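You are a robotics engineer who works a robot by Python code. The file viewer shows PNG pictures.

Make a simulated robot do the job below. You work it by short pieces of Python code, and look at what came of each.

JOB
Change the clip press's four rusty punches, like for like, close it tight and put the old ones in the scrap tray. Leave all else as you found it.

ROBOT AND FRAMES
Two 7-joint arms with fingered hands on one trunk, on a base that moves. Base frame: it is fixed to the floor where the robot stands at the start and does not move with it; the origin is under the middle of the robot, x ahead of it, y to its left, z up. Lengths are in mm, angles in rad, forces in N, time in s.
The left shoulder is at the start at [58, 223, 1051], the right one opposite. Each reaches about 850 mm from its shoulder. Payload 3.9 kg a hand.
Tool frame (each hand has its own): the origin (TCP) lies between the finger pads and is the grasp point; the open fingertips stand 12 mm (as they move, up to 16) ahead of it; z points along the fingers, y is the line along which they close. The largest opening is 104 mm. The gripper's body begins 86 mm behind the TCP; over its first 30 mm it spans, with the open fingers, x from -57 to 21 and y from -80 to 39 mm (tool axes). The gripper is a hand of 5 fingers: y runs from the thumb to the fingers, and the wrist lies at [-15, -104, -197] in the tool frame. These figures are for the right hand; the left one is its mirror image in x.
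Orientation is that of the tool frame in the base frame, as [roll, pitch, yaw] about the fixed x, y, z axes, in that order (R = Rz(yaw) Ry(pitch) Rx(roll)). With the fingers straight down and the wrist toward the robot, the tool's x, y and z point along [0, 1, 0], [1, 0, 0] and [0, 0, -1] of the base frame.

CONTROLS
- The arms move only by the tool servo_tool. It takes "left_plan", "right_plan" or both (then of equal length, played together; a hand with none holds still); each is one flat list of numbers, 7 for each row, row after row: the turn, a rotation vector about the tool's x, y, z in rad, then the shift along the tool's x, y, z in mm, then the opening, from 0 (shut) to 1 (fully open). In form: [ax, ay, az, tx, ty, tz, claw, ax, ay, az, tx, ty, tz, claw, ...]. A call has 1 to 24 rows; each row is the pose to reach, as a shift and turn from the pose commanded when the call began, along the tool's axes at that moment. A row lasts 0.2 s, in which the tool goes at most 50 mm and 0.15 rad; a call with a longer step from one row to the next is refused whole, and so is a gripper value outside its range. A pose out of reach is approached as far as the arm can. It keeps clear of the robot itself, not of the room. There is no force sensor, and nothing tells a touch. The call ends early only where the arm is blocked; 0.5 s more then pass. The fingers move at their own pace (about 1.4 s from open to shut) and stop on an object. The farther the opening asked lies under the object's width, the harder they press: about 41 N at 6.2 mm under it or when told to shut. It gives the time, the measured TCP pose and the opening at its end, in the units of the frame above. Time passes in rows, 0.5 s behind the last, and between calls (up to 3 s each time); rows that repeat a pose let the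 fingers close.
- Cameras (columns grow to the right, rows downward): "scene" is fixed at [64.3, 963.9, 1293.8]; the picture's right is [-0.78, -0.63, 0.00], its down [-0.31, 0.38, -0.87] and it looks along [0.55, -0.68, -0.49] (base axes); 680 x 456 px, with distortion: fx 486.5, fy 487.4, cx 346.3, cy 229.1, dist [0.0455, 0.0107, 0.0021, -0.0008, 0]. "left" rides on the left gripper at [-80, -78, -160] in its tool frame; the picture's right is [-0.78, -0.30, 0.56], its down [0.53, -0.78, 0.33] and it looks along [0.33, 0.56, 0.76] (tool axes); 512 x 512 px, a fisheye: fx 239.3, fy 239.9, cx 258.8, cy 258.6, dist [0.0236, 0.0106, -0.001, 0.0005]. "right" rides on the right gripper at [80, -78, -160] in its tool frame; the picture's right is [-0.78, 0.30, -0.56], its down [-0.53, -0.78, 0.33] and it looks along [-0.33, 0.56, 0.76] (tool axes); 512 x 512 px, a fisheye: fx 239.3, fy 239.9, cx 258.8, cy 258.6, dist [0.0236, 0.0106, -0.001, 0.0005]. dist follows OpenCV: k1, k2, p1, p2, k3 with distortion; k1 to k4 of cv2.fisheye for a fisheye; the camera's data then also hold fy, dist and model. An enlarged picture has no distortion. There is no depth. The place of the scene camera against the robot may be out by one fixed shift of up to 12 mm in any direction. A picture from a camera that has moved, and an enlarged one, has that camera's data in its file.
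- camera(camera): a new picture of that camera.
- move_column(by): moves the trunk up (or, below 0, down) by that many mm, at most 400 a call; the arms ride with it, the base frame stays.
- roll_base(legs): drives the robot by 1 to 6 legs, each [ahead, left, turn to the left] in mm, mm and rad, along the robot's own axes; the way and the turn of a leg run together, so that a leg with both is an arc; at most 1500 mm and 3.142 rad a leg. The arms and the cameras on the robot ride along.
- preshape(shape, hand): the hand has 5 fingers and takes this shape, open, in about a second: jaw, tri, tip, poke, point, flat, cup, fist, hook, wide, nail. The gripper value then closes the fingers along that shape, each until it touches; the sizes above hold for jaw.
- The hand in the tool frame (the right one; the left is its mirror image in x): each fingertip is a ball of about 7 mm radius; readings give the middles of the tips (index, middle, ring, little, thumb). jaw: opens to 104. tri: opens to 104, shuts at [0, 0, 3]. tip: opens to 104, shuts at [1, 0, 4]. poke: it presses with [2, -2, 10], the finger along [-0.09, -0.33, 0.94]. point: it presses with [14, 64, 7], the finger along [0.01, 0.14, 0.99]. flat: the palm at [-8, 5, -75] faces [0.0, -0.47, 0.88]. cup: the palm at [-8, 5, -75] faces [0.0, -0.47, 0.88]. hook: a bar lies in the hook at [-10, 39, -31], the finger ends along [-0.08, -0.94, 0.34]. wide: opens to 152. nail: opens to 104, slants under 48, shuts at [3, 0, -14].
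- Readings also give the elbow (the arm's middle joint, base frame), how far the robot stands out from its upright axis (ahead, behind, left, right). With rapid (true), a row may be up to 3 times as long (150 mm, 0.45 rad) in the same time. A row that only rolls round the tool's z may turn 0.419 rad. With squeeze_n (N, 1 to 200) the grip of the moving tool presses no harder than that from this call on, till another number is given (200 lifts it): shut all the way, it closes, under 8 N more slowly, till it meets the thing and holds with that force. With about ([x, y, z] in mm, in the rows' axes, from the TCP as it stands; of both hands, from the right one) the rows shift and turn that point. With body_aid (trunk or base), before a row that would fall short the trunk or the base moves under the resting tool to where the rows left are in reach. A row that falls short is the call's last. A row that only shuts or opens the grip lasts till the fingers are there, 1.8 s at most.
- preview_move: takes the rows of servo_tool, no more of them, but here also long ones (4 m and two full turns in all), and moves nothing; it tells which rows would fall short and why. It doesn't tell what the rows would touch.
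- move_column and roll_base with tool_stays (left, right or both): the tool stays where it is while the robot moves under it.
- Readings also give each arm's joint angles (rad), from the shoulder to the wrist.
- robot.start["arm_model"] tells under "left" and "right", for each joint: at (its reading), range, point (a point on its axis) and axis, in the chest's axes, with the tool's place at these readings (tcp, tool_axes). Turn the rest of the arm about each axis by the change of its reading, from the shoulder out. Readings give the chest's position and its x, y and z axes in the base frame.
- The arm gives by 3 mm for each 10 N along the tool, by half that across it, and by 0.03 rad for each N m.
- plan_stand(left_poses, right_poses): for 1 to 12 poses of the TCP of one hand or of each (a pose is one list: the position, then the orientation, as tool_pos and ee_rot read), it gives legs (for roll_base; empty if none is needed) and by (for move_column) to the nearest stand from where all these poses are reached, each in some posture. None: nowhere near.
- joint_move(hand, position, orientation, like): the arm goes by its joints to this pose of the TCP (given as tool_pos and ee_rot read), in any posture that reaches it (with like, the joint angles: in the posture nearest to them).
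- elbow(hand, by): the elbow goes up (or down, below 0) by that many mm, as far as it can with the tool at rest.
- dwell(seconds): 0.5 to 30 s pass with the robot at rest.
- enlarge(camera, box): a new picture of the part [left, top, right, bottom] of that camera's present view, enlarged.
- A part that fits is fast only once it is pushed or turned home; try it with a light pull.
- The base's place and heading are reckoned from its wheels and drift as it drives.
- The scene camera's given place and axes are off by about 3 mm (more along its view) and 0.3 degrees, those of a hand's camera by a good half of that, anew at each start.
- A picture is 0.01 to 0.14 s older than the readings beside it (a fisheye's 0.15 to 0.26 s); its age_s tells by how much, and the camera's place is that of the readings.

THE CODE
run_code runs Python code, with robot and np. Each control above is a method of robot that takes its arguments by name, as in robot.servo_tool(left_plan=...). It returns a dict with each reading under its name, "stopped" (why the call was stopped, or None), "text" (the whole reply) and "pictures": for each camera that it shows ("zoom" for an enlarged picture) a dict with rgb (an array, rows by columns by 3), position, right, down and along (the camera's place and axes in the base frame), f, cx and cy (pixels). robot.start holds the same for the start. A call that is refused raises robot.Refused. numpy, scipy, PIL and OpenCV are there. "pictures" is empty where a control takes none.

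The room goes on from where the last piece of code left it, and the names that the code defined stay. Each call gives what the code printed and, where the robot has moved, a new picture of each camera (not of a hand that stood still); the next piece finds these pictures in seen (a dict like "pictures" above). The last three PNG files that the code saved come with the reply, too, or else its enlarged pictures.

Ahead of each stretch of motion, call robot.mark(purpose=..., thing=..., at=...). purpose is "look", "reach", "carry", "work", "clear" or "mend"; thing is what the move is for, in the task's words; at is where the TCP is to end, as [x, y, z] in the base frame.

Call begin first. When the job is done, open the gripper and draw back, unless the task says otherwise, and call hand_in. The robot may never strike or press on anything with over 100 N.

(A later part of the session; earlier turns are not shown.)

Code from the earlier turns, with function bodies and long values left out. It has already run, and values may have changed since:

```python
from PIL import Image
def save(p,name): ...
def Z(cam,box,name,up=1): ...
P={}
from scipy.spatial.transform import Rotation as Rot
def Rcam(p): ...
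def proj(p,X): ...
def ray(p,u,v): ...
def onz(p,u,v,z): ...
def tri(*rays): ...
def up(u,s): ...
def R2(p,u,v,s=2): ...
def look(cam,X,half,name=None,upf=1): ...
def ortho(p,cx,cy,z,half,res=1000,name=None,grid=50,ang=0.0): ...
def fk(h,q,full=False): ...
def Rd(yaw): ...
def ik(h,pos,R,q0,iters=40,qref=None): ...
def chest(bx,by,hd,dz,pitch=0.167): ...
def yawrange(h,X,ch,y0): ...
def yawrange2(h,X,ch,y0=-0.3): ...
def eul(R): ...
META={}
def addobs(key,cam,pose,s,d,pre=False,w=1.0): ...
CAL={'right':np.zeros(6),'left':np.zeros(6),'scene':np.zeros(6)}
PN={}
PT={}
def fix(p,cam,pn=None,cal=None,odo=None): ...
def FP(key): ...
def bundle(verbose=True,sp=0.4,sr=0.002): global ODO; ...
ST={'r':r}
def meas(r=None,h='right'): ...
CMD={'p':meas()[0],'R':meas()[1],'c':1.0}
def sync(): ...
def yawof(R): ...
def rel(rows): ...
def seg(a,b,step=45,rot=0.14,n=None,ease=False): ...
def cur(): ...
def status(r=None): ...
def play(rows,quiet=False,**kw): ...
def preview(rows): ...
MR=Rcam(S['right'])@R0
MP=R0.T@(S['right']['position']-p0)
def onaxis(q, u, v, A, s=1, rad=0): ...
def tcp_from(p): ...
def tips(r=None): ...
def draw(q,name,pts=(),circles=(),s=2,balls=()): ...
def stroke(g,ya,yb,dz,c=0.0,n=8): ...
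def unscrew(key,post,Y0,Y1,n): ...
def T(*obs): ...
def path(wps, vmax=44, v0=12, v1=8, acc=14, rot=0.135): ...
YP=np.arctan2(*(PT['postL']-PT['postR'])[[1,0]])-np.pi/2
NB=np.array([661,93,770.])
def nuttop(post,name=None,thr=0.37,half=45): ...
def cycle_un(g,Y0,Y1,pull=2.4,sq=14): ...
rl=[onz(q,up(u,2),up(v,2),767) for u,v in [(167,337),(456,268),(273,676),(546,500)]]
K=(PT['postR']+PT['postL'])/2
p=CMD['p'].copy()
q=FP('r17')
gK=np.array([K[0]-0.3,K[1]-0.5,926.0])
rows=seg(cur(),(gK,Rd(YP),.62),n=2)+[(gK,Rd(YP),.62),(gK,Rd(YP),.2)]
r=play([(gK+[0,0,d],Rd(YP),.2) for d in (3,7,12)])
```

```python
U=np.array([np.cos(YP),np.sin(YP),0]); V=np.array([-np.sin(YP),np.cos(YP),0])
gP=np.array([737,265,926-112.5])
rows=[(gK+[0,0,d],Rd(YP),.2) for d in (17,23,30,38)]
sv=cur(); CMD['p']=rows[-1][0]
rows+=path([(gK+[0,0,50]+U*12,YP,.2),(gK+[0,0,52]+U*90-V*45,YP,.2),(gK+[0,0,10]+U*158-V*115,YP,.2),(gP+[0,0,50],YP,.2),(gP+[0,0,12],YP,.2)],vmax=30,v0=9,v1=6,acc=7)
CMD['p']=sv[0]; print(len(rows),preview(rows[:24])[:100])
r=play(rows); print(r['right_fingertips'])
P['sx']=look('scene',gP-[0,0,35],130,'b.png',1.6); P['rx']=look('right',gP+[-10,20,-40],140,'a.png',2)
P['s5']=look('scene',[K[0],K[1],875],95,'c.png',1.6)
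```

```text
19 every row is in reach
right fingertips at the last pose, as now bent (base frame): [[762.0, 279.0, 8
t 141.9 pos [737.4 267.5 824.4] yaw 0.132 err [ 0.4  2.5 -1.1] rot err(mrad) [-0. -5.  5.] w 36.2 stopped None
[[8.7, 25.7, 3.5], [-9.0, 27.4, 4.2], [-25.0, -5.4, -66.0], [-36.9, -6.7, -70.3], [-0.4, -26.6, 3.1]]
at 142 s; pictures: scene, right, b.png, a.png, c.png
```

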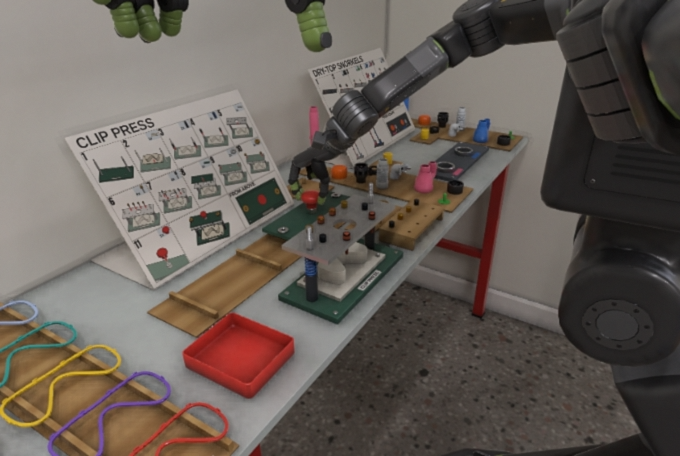

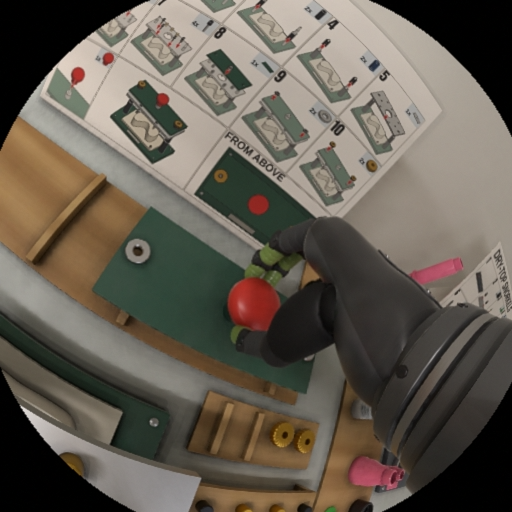

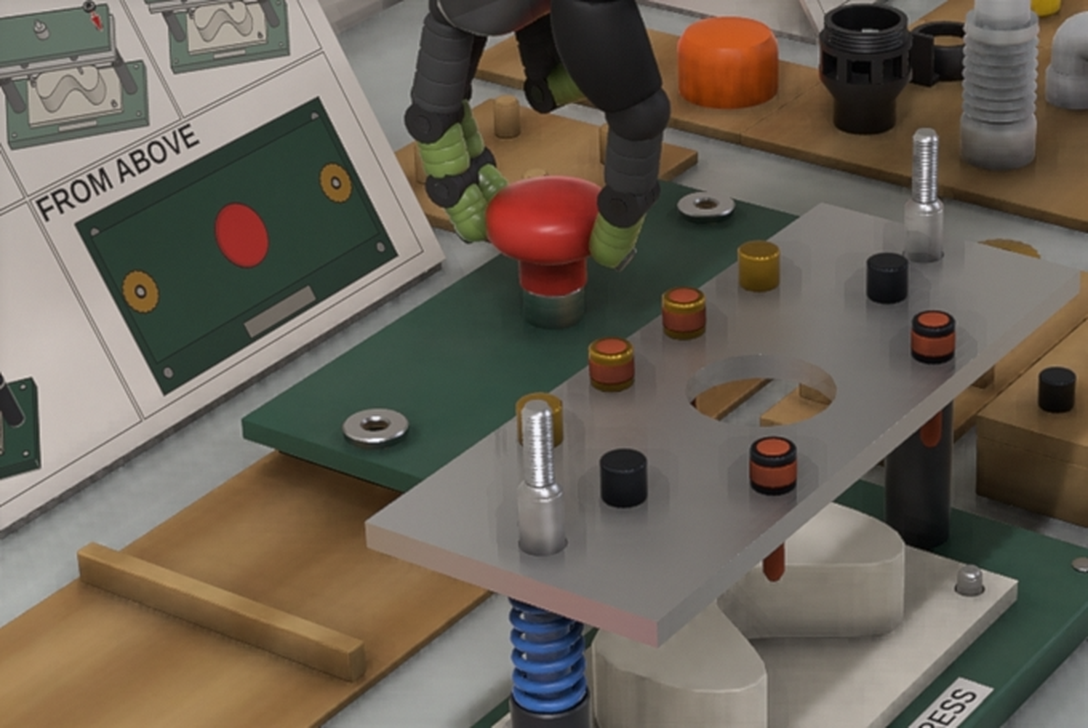

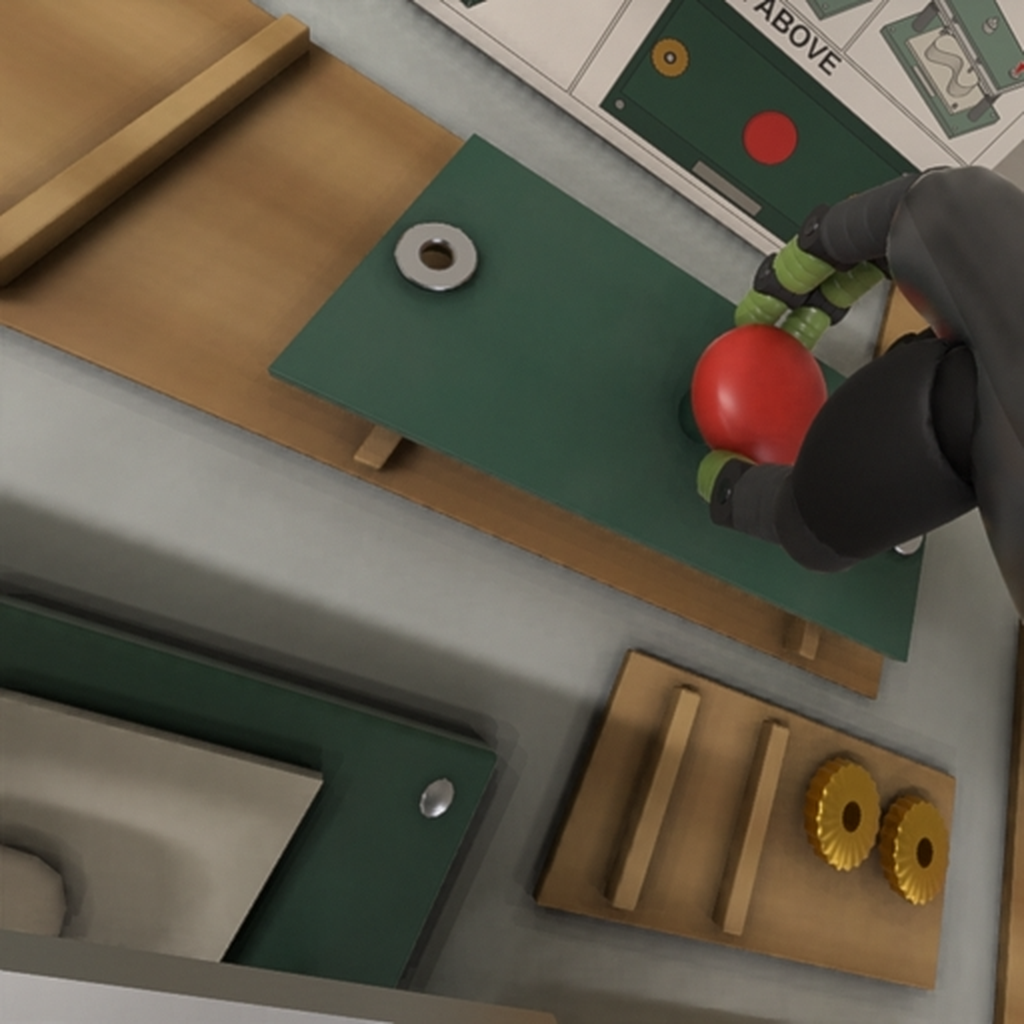

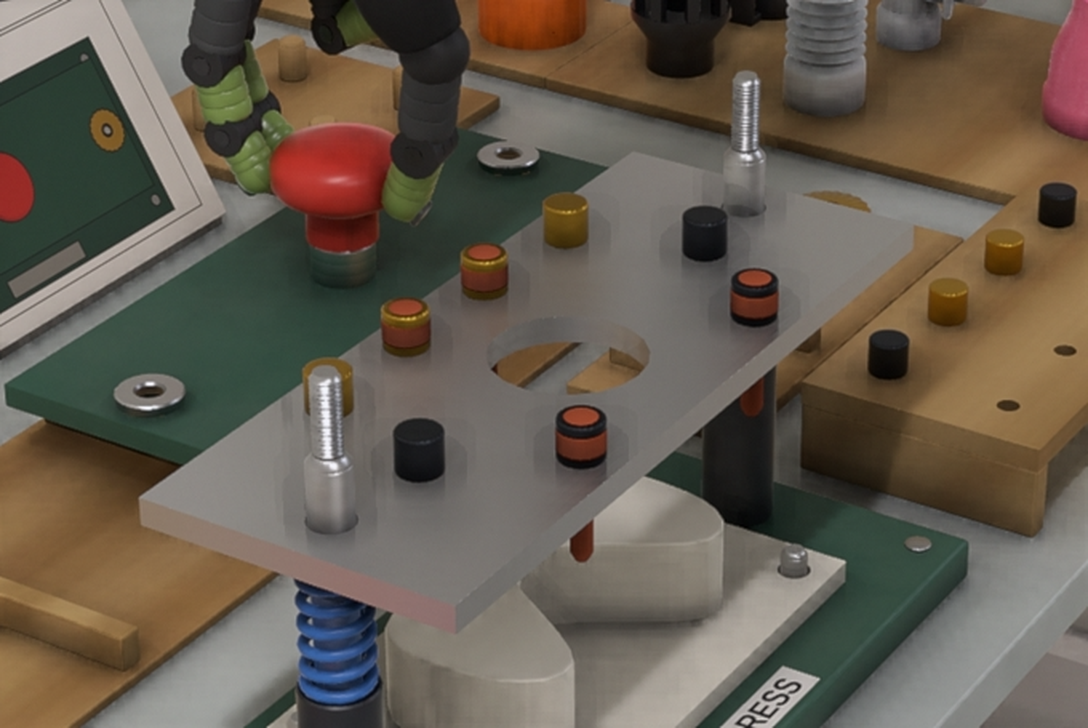

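```python
P['r18']=P['rx']; META['r18']=('right','rl',False); META['s5']=('scene','s',False)
addobs('r18','right','rl',2,dict(screwBR=(436,798),sbLB=(634,650),sbLF=(538,902),sbRF=(935,988),rail3F=(368,464),rail4F=(806,657),nutA=(851,817),nutB=(925,853)))
addobs('r16','right','rj',2,dict(rail3F=(546,499),rail4F=(456,267),nutA=(509,211),screwBL=(730,647),postL=(916,676),sbLB=(524,341)))
bundle(False,sp=0.8); print(PT['rail3F'],PT['rail4F'],PT['nutA'],PN['rl'])
q=FP('s5'); print('holder top',onaxis(q,331,520,PT['postL'],1.6,0),onaxis(q,744,207,PT['postR'],1.6,0),'shoulder',onaxis(q,329,457,PT['postL'],1.6,0))
q=fix(P['s_plate0'],'scene'); Image.fromarray(q['rgb']).resize((1088,728),Image.LANCZOS).save('a.png')
```

```text
rms 0.8901425462027265 [('l1', 'topFR', array([-1.5, -2.6])), ('l_up1', 'topBR', array([1.6, 2. ])), ('l_up1', 'topFR', array([-2.2, -3.2])), ('s1', 'topFL', array([ 0.7, -4.1])), ('s1', 'topBL', array([-2.4, -0.8])), ('s2', 'topBR', array([-1. , -1.8]))]
right [ 0.03 -1.16  0.48] [ 1.42 -0.42 -1.74]
left [-0.92 -0.64  0.76] [2.92 0.28 1.45]
scene [ -0.37  10.15 -11.32] [ 0.86  3.38 -1.56]
odo [-2.66 -2.11 -0.17] sd right [0.85 0.6  1.07] [1.24 1.16 1.48]
[671.85 341.64 761.33] [692.7  172.94 764.91] [655.93 136.69 770.49] [ 0.82  0.62 -0.33  0.   -0.   -0.  ]
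holder top (np.float64(867.2), 0.3) (np.float64(867.4), -0.0) shoulder (np.float64(885.1), 0.1)
at 142 s; pictures: a.png
```

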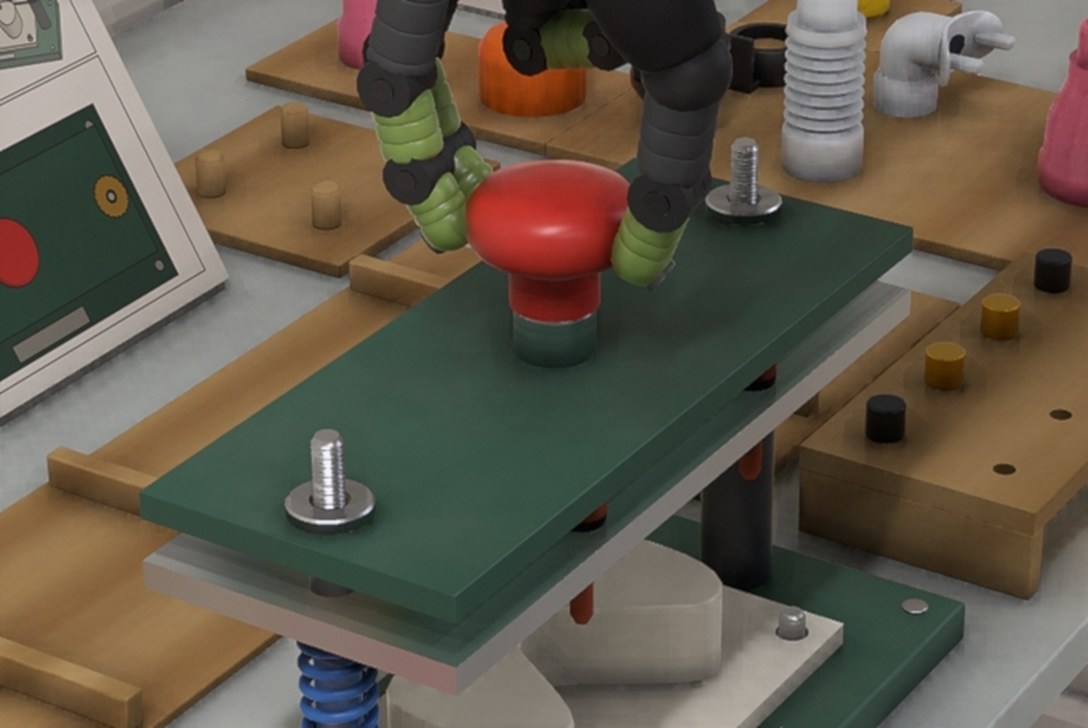

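```python
p=CMD['p'].copy()
r=play([(p-[0,0,d],Rd(YP),.2) for d in (5,9,12,14.5)]); print(r['right_fingertips'])
P['sx']=look('scene',gP+V*80-[0,0,35],70,'b.png',1.6); P['rx']=look('right',gP+[-10,20,-40],140,'a.png',2)
for n,(u,v) in {'BL':(0,0)}.items(): pass
```

```text
t 143.4 pos [737.2 267.1 814.4] yaw 0.132 err [0.2 2.1 3.4] rot err(mrad) [ 2. -4.  5.] w 36.4 stopped None
[[8.7, 25.7, 3.5], [-9.0, 27.4, 4.2], [-25.0, -5.4, -66.0], [-36.9, -6.7, -70.3], [-0.4, -26.6, 3.1]]
at 143 s; pictures: scene, right, b.png, a.png
```

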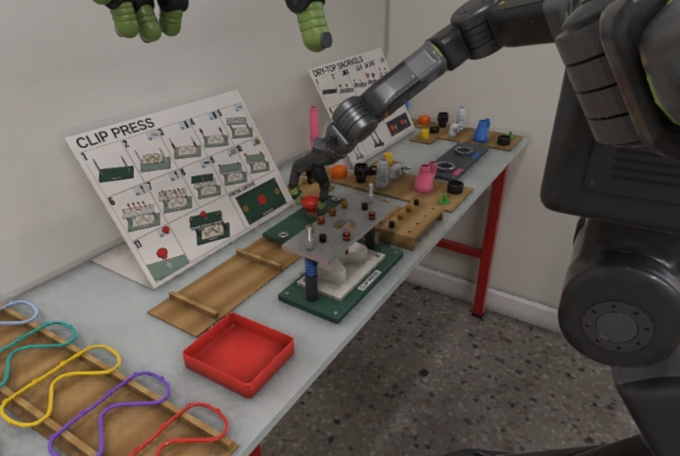

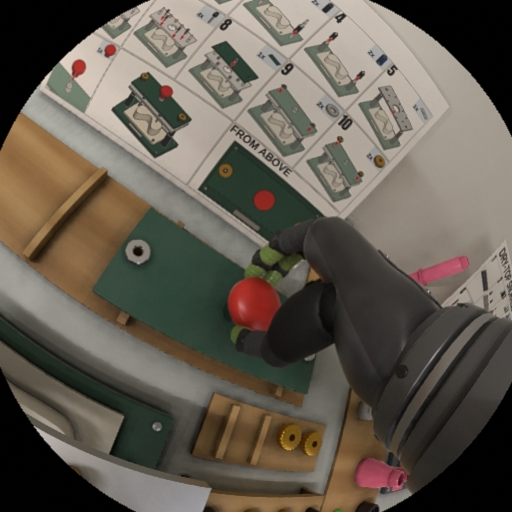

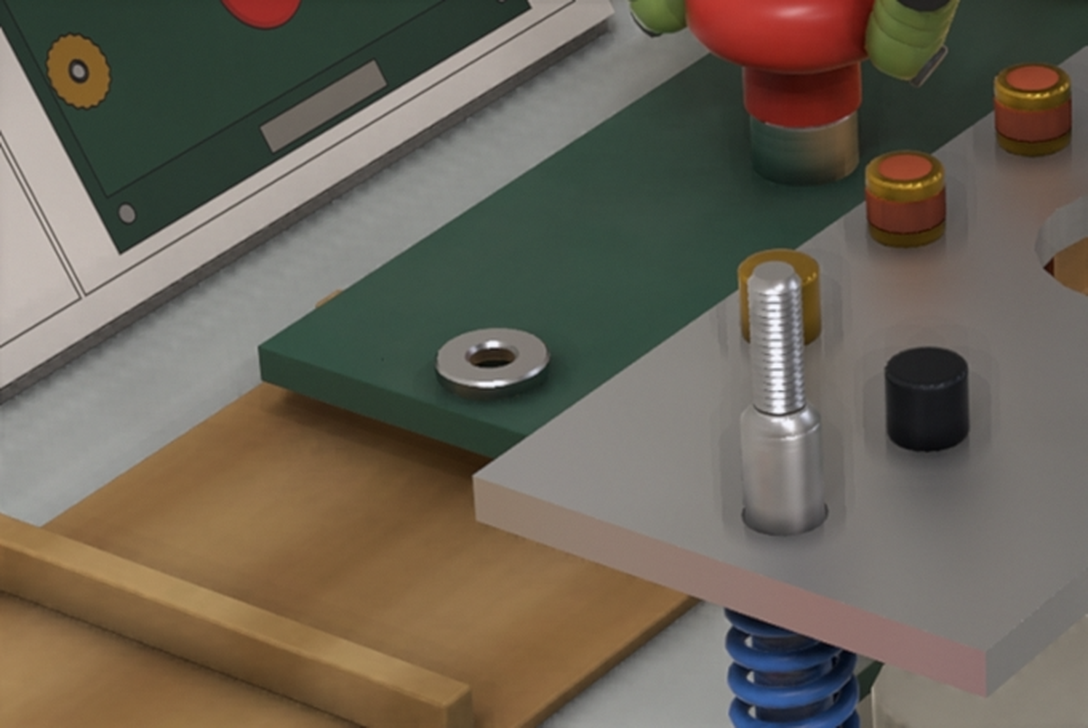

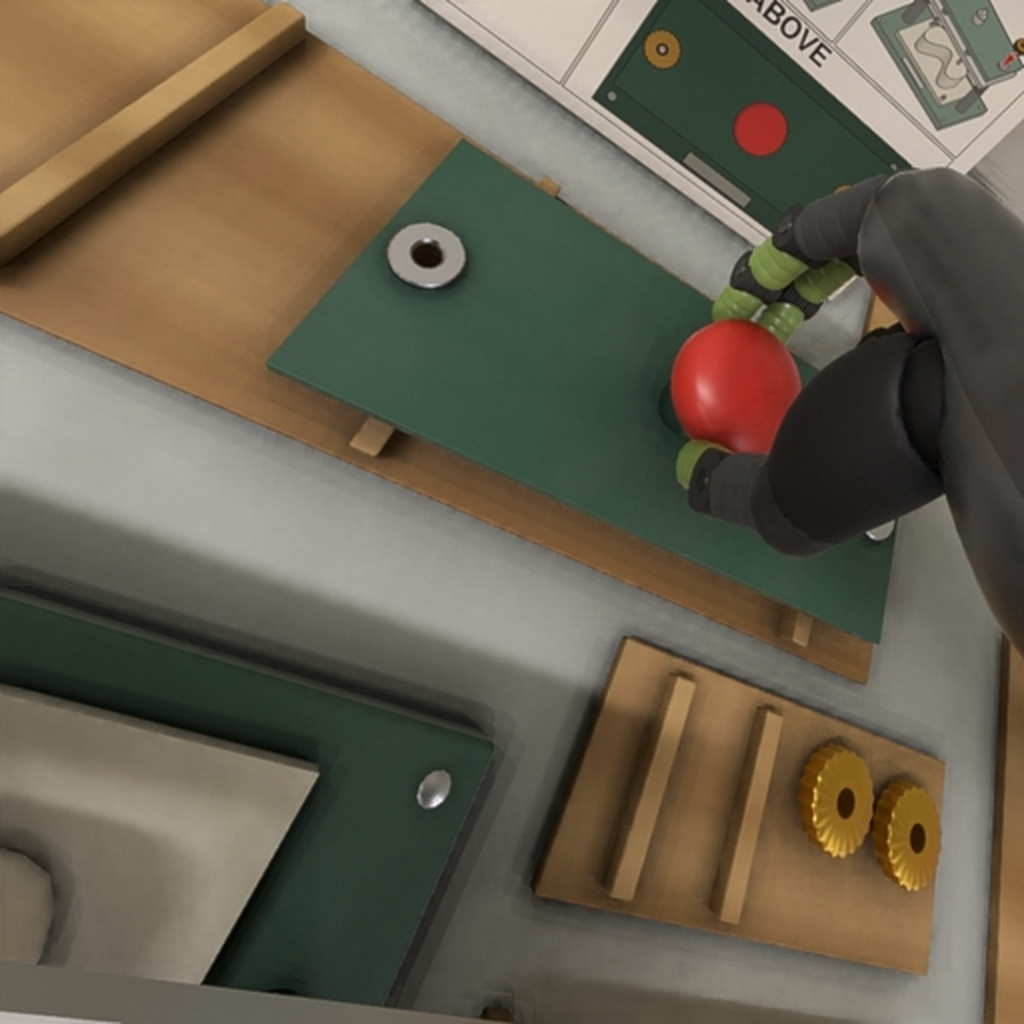

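```python
gP_cmd=CMD['p'].copy(); gP_meas=meas()[0]
P['r_rest']=look('right',gP+V*100-[0,0,35],40)
META['st']=('scene','s',False); q=FP('st')
for n,uv in dict(FL=(655,662),FR=(903,418),BL=(297,490)).items(): print(n,onz(q,up(uv[0],1.6),up(uv[1],1.6),752))
print('rim',onaxis(q,648,590,onz(q,up(655,1.6),up(662,1.6),752),1.6))
rim=np.array([onz(q,up(u,1.6),up(v,1.6),783) for u,v in [(553,184),(901,325),(648,590),(277,405)]]); print(rim,rim.mean(0))
q=FP('s5'); K=(PT['postR']+PT['postL'])/2
heads=dict(gLL=(328,370),gL=(405,308),gR=(484,253),gRR=(566,203),kL=(419,432),kR=(705,217),fL=(581,417),fR=(755,279))
for z in (879.5,):
  for n,(u,v) in heads.items():
    X=onz(q,up(u,1.6),up(v,1.6),z); print(n,X,'u,v',((X-K)@U).round(1),((X-K)@V).round(1))
A=onz(q,up(419,1.6),up(432,1.6),879.5); print(onaxis(q,394,450,A,1.6),onaxis(q,445,450,A,1.6),onaxis(q,419,481,A,1.6,6.3))
A=onz(q,up(581,1.6),up(417,1.6),879.5); print('tip',onaxis(q,582,562,A,1.6,1.5),onaxis(q,571,540,A,1.6),onaxis(q,594,540,A,1.6))
```

```text
FL [465.34 687.88 752.  ]
FR [477.53 587.86 752.  ]
BL [584.37 709.3  752.  ]
rim (np.float64(776.7), -0.7)
[[599.51 605.69 783.  ]
 [478.62 585.11 783.  ]
 [459.92 690.81 783.  ]
 [583.86 709.89 783.  ]] [530.48 647.88 783.  ]
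gLL [577.47 439.69 879.5 ] u,v 32.0 58.5
gL [584.84 401.87 879.5 ] u,v 34.5 20.0
gR [589.55 364.21 879.5 ] u,v 34.4 -17.9
gRR [591.86 326.04 879.5 ] u,v 31.9 -56.1
kL [538.12 448.86 879.5 ] u,v -5.9 72.6
kR [555.94 308.55 879.5 ] u,v -6.0 -68.9
fL [511.59 417.8  879.5 ] u,v -36.1 45.1
fR [522.54 330.13 879.5 ] u,v -36.4 -43.2
(np.float64(874.6), 6.3) (np.float64(874.1), -6.3) (np.float64(869.1), 0.4)
tip (np.float64(837.7), -0.1) (np.float64(843.4), 2.7) (np.float64(843.4), -3.2)
at 143 s; pictures: 222_zoom.png
```

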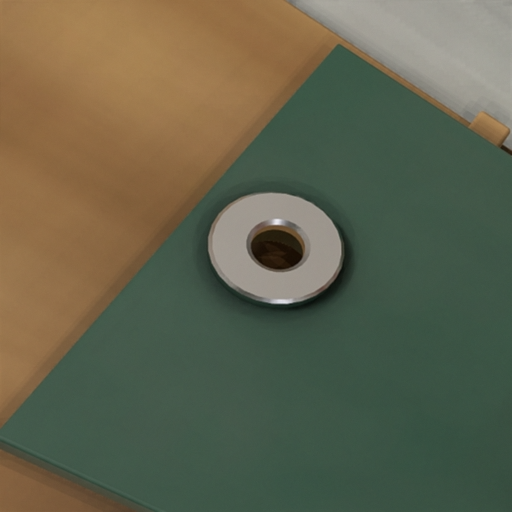

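```python
K3=np.array([K[0],K[1],0])
HP={n:K3+U*u+V*v+[0,0,878.5] for n,(u,v) in dict(gL=(35.4,19),gR=(35.4,-19),fL=(-35.4,44.2),fR=(-35.4,-44.2)).items()}
robot.mark(purpose='clear',thing='top plate',at=[737,267,850])
p=CMD['p'].copy(); play([(p+[0,0,3],Rd(YP),.2),(p+[0,0,3],Rd(YP),.62)],quiet=True)
robot.mark(purpose='reach',thing='rusty gold punch',at=list(HP['gR']))
rows=path([(p+[0,0,38],YP,.62),([700,290,915],YP,.45),([620,345,935],YP,.32),(HP['gR']+[0,0,27],YP,.30)],v0=14,v1=10)
r=play(rows); print(r['right_fingertips'])
P['r19']=look('right',HP['gR']+V*35-U*30,90,'a.png',2); P['sx']=look('scene',HP['gR'],50,'b.png',1.6)
```

```text
t 148.2 pos [589.7 363.4 905.7] yaw 0.132 err [-0.97  0.14  0.2 ] rot err(mrad) [-0. -5.  5.] w 32.1 stopped None
[[9.6, 22.5, 3.5], [-9.3, 22.0, 4.0], [-24.8, -7.1, -54.3], [-36.1, -8.2, -61.9], [0.0, -24.2, 2.0]]
at 148 s; pictures: scene, right, a.png, b.png
```

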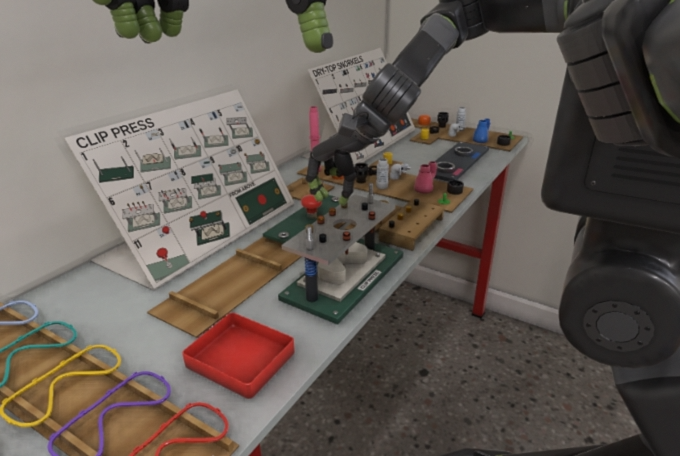

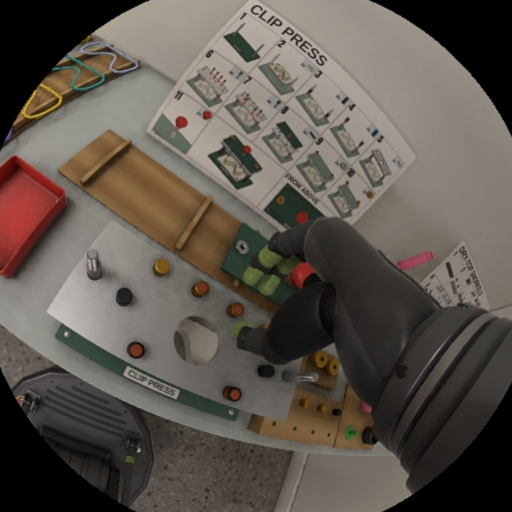

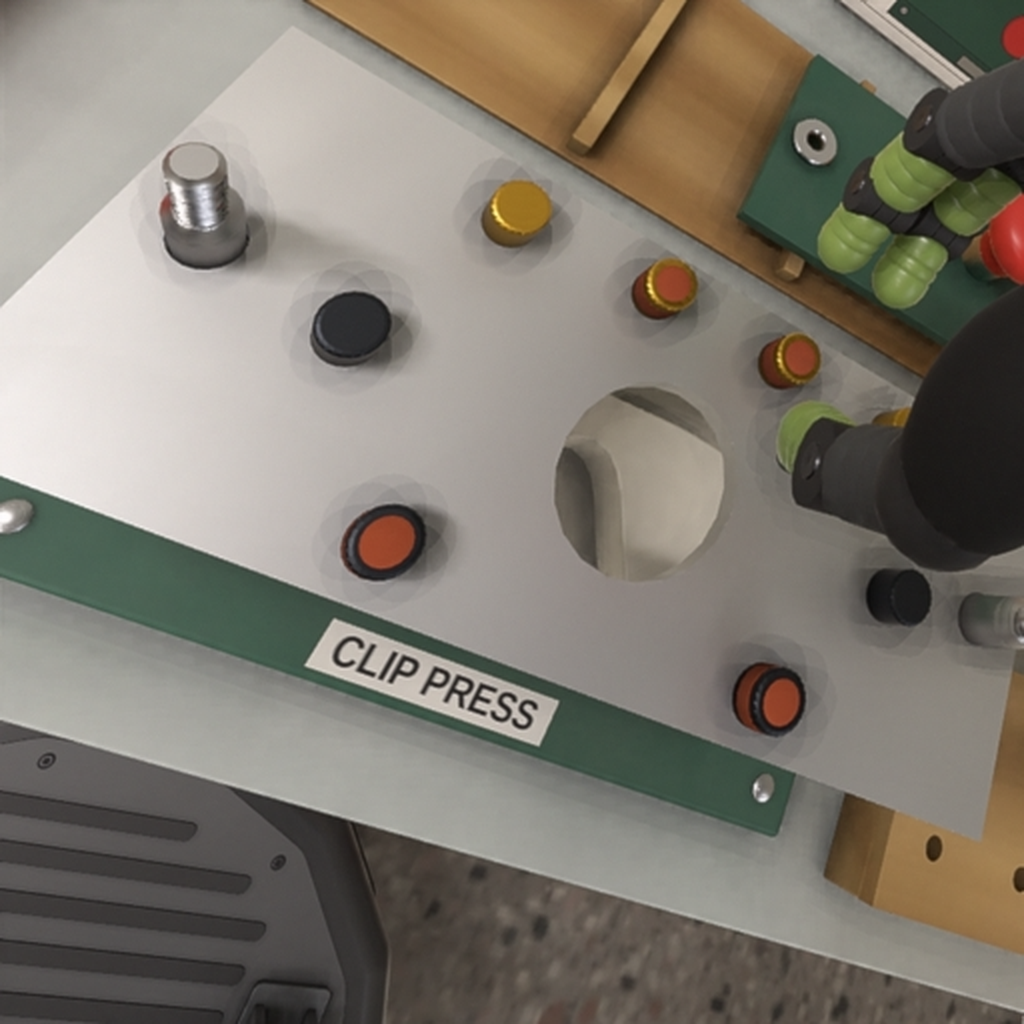

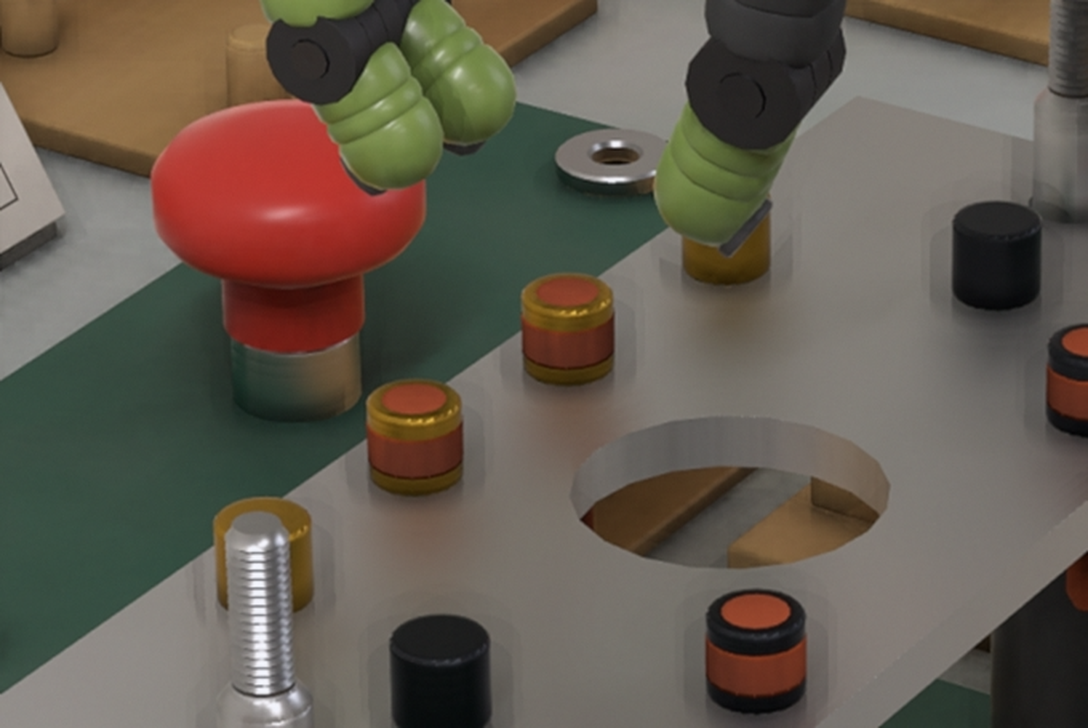

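```python
P['s6']=P['sx']
addobs('r19','right','rm',2,dict(postL=(194,161),gLL=(521,207),gL=(672,283),gR=(799,354),kL=(352,322),fL=(388,541),fR=(780,701),kR=(908,597),screwFR=(763,788),hole0=(934,848)))
addobs('s6','scene','s',1.6,dict(gR=(567,291),gL=(414,398),fL=(756,610),kL=(440,637),kR=(997,220),postL=(258,525)))
addobs('s5','scene','s',1.6,dict(gLL=(328,370),gL=(405,308),gR=(484,253),kL=(419,432),kR=(705,217),fL=(581,417),fR=(755,279),postR=(746,77),postL=(324,372)))
bundle(False,sp=0.8); print(PN['rm'])
K=(PT['postR']+PT['postL'])/2
for n in ['gL','gR','fL','fR','kL','kR','gLL','postL','postR']: X=PT[n]; print(n,X,((X-K)@U).round(1),((X-K)@V).round(1))
def truepose(key):
    q=FP(key); c=CAL['right']; R=Rot.from_rotvec(c[3:]).as_matrix().T@Rcam(q); pos=q['position']-R.T@c[:3]; Rt=R.T@MR
    return pos-Rt@MP,Rt
print(truepose('r19')[0],CMD['p'])
META['s6']=('scene','s',False)
tp,tR=truepose('r19')
draw(FP('s6'),'b.png',[PT['gR']],[],1.6,[(tp+tR@np.array(t),7) for t in np.array(ST['r']['right_fingertips'])[[0,1,4]]])
```

```text
rms 0.8477591988284124 [('l1', 'topFR', array([-1.5, -2.6])), ('l_up1', 'topBR', array([1.6, 2. ])), ('l_up1', 'topFR', array([-2.2, -3.2])), ('s1', 'topFL', array([ 0.6, -3.9])), ('s1', 'topBL', array([-2.4, -0.7]))]
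right [ 0.07 -0.99  0.45] [ 1.29 -0.47 -1.78]
left [-0.91 -0.65  0.78] [2.91 0.29 1.43]
scene [ -0.25   9.59 -11.86] [ 1.39  3.62 -1.71]
odo [-2.64 -1.79 -0.33] sd right [0.84 0.6  1.06] [1.21 1.15 1.47]
[-0.51 -1.48 -0.1  -0.   -0.    0.  ]
gL [585.4  401.18 879.42] 34.9 19.1
gR [590.26 363.58 879.41] 35.0 -18.8
fL [512.29 416.96 879.3 ] -35.6 44.0
fR [523.2  329.33 879.08] -35.9 -44.3
kL [539.43 447.6  879.17] -4.8 71.0
kR [556.57 307.84 879.51] -5.5 -69.8
gLL [578.4  438.75 878.87] 32.7 57.3
postL [540.44 478.79 908.8 ] 0.1 101.8
postR [565.92 276.8  908.88] -0.1 -101.8
[590.97 362.7  905.44] [590.67 363.26 905.5 ]
at 148 s; pictures: b.png
```

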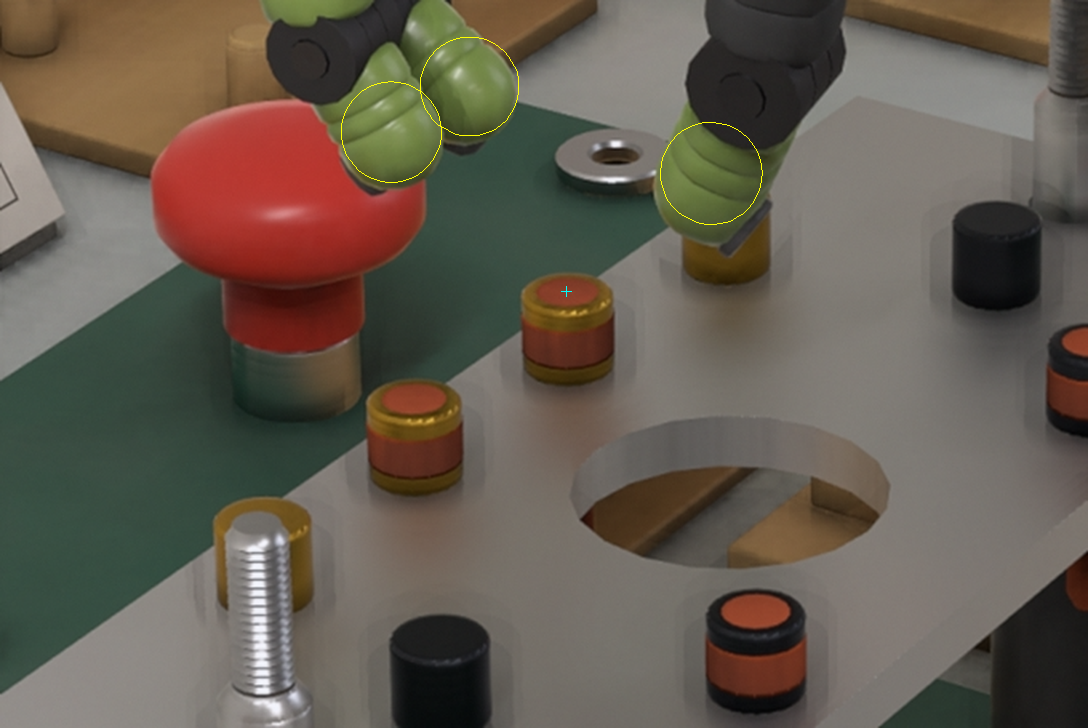

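```python
def ydir(y): return np.array([np.cos(y),np.sin(y),0])
def gpose(n,yaw,z=880.7): X=PT[n].copy(); X[2]=z; return X-1.5*ydir(yaw)
g=gpose('gR',YP)+[-0.3,0.5,0]
rows=[(g+[0,0,12],Rd(YP),.27),(g+[0,0,3],Rd(YP),.25),(g,Rd(YP),.25),(g,Rd(YP),0.0)]
r=play(rows,squeeze_n=10); print(r['right_fingertips'])
P['rx']=look('right',PT['gR'],35,'a.png',2); P['sx']=look('scene',PT['gR'],35,'b.png',1.6)
```

```text
t 150.5 pos [588.2 364.  880.1] yaw 0.134 err [-0.27  0.11 -0.6 ] rot err(mrad) [-1. -6.  7.] w 5.3 stopped None
[[9.0, 6.3, 4.1], [-9.2, 10.1, 4.7], [-24.9, -6.4, -55.8], [-36.1, -8.2, -61.9], [-0.4, -11.7, 2.8]]
at 151 s; pictures: scene, right, a.png, b.png
```

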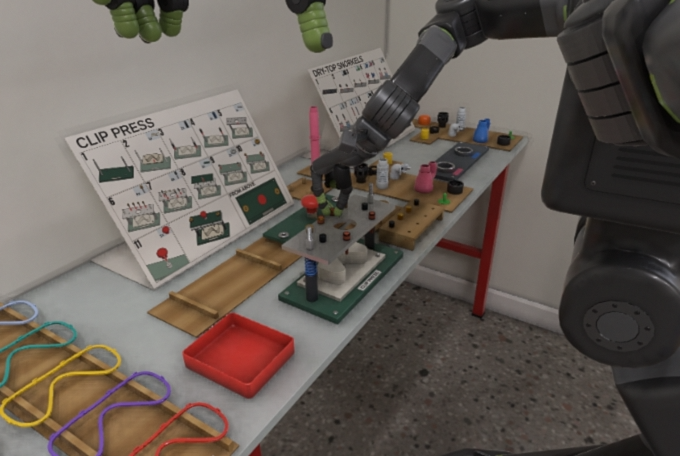

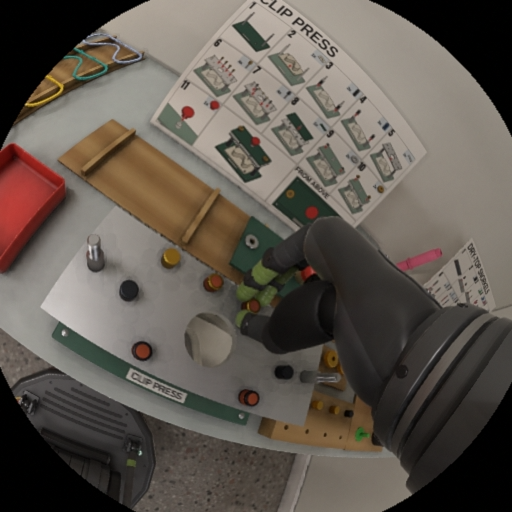

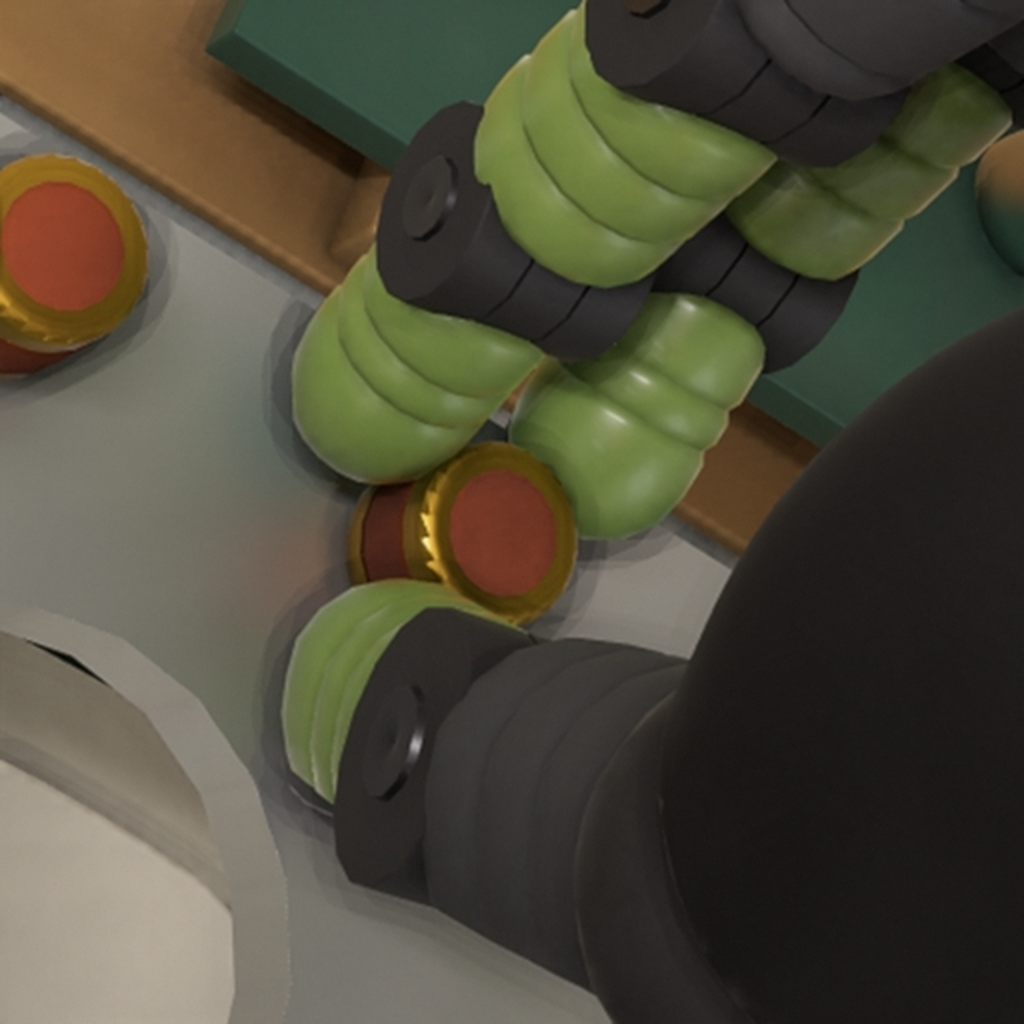

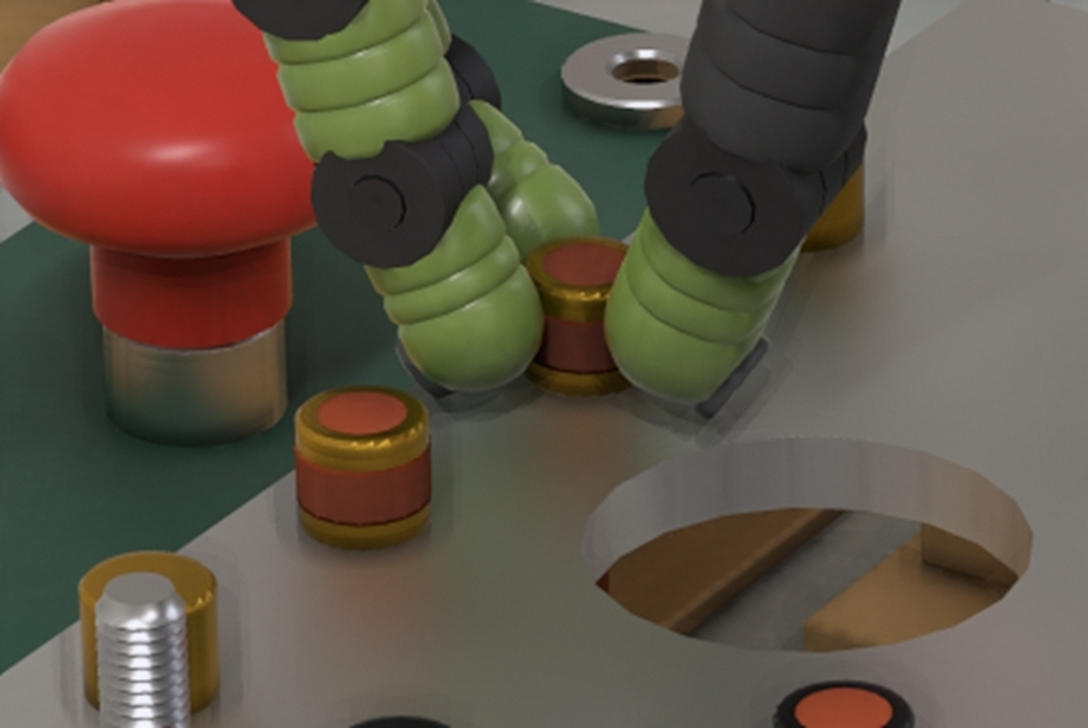

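```python
robot.mark(purpose='work',thing='rusty gold punch',at=list(g+[0,0,42]))
r=play([(g+[0,0,d],Rd(YP),0.) for d in (3,8,16,28,42)]); print(r['right_fingertips'])
P['rx']=look('right',PT['gR']+[0,0,20],45,'a.png',2); P['sx']=look('scene',PT['gR']+[0,0,15],40,'b.png',1.6)
```

```text
t 151.9 pos [585.9 363.7 923.1] yaw 0.134 err [-2.57 -0.19  0.4 ] rot err(mrad) [-1. -6.  7.] w 5.1 stopped None
[[8.6, 5.5, 2.2], [-9.2, 10.1, 4.7], [-25.1, -5.1, -63.9], [-37.2, -5.5, -71.1], [0.8, -10.5, 3.8]]
at 152 s; pictures: scene, right, a.png, b.png
```

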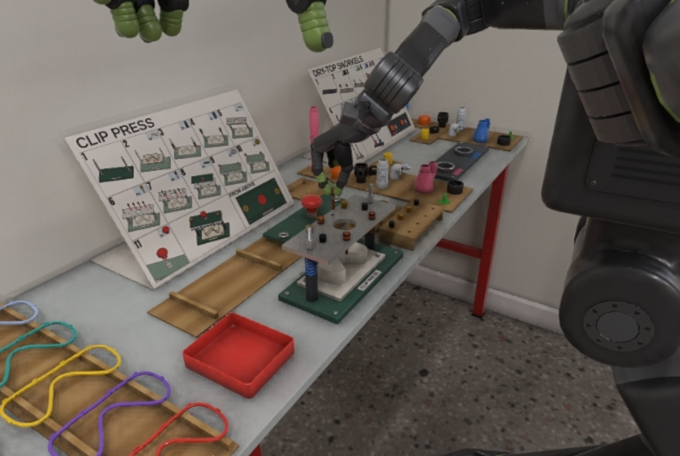

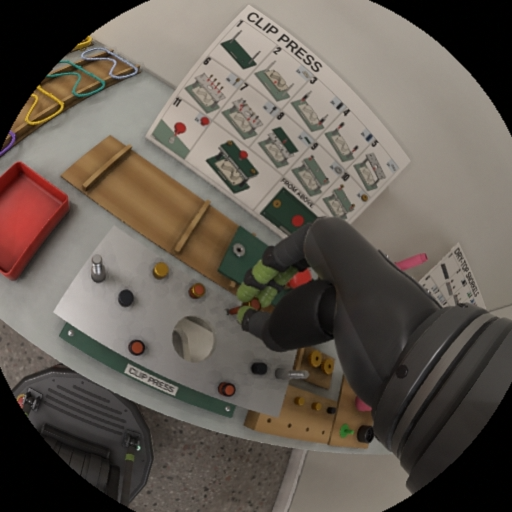

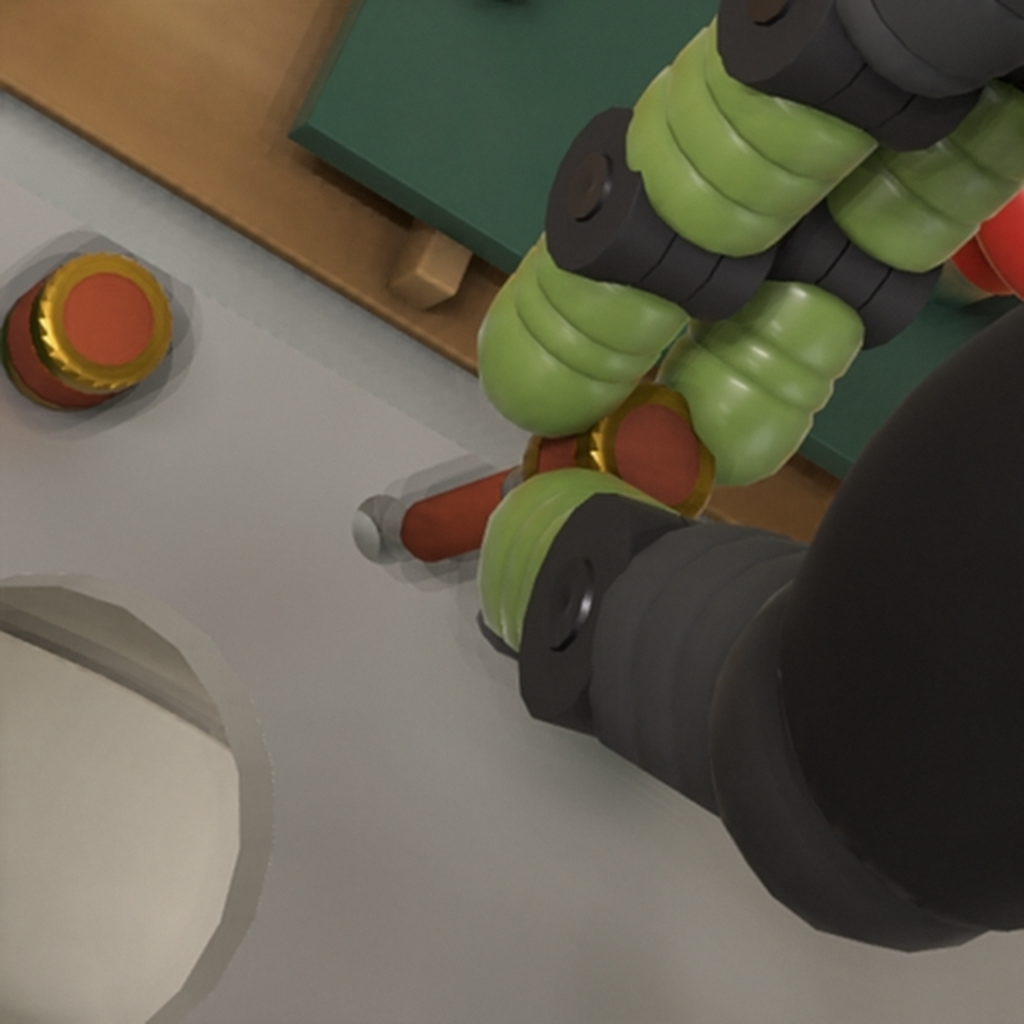

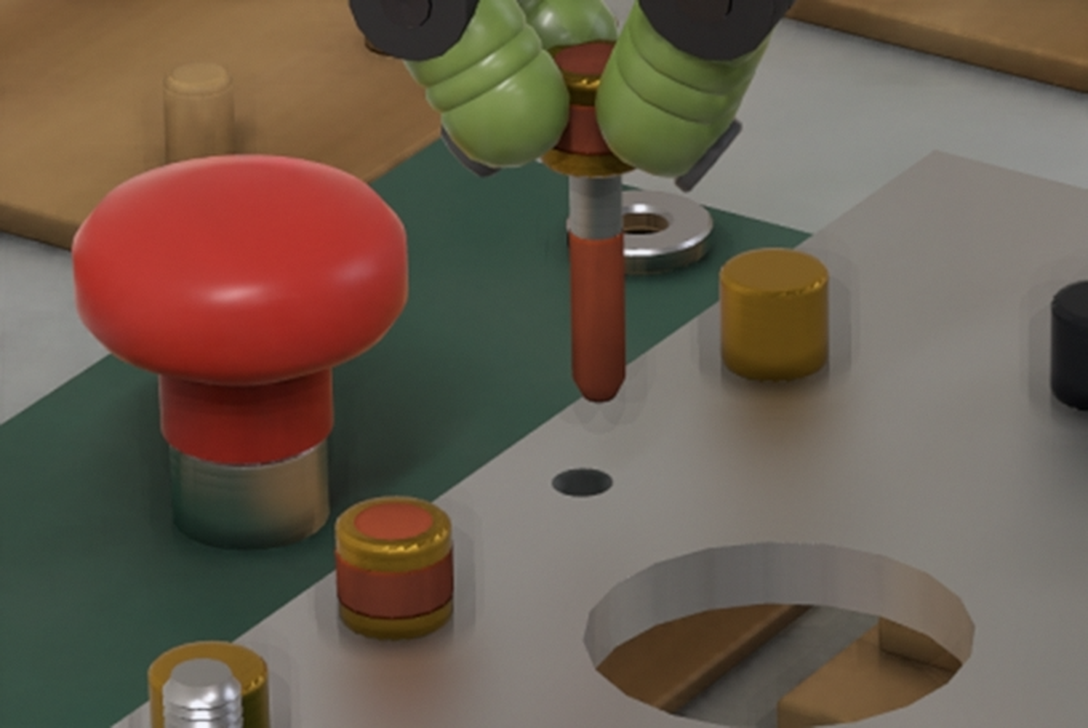

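```python
def to_tray(spot,yaw0,yawT=0.65):
    p=CMD['p'].copy(); spot=np.array(spot,float); robot.mark(purpose='carry',thing='rusty punch to the scrap tray',at=list(spot))
    mid=np.array([(p[0]+spot[0])/2,490,975])
    wp=[(np.array([p[0]*.8+mid[0]*.2,p[1]*.75+mid[1]*.25,960]),yaw0+(yawT-yaw0)*.15,0.),(mid,yaw0+(yawT-yaw0)*.5,0.),(np.array([spot[0],spot[1]-35,920]),yawT-(yawT-yaw0)*.1,0.),(spot+[0,0,40],yawT,0.),(spot,yawT,0.)]
    return path(wp,v0=18,v1=8)
rows=to_tray([535,640,801],YP); print(len(rows),preview(rows)[:300])
```

```text
12 every row is in reach
right fingertips at the last pose, as now bent (base frame): [[533.0, 651.0, 798.0], [548.0, 640.0, 797.0], [545.0, 618.0, 866.0], [552.0, 608.0, 872.0], [525.0, 635.0, 799.0]]
at 152 s; pictures: scene
```

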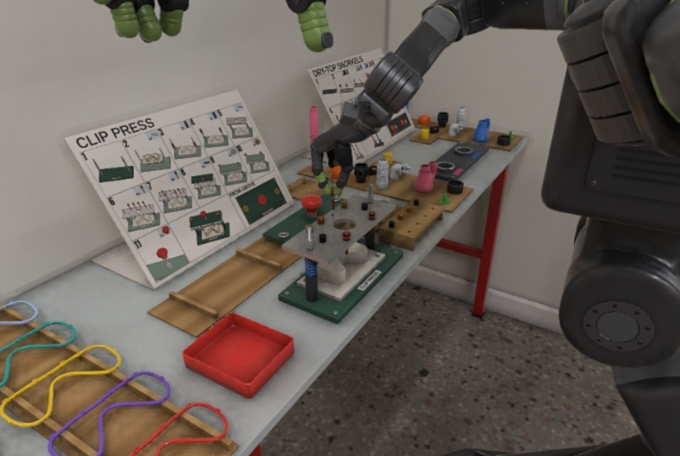

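```python
P['s_hole_gR']=P['sx']
r=play(rows); print(r['right_joint angles'],r['chest position'],r['right_elbow'])
P['rx']=look('right',[530,648,765],80,'a.png',2); P['sx']=look('scene',[530,648,780],75,'b.png',1.6)
```

```text
t 154.8 pos [535.3 641.5 801.3] yaw 0.653 err [0.3 1.5 0.3] rot err(mrad) [-2. -6.  3.] w 3.7 stopped None
[1.068, -0.138, -1.698, 1.216, -2.658, 1.059, -1.923] [118.3, 360.5, 1231.7] [467.4, 270.7, 1071.5]
at 155 s; pictures: scene, right, a.png, b.png
```

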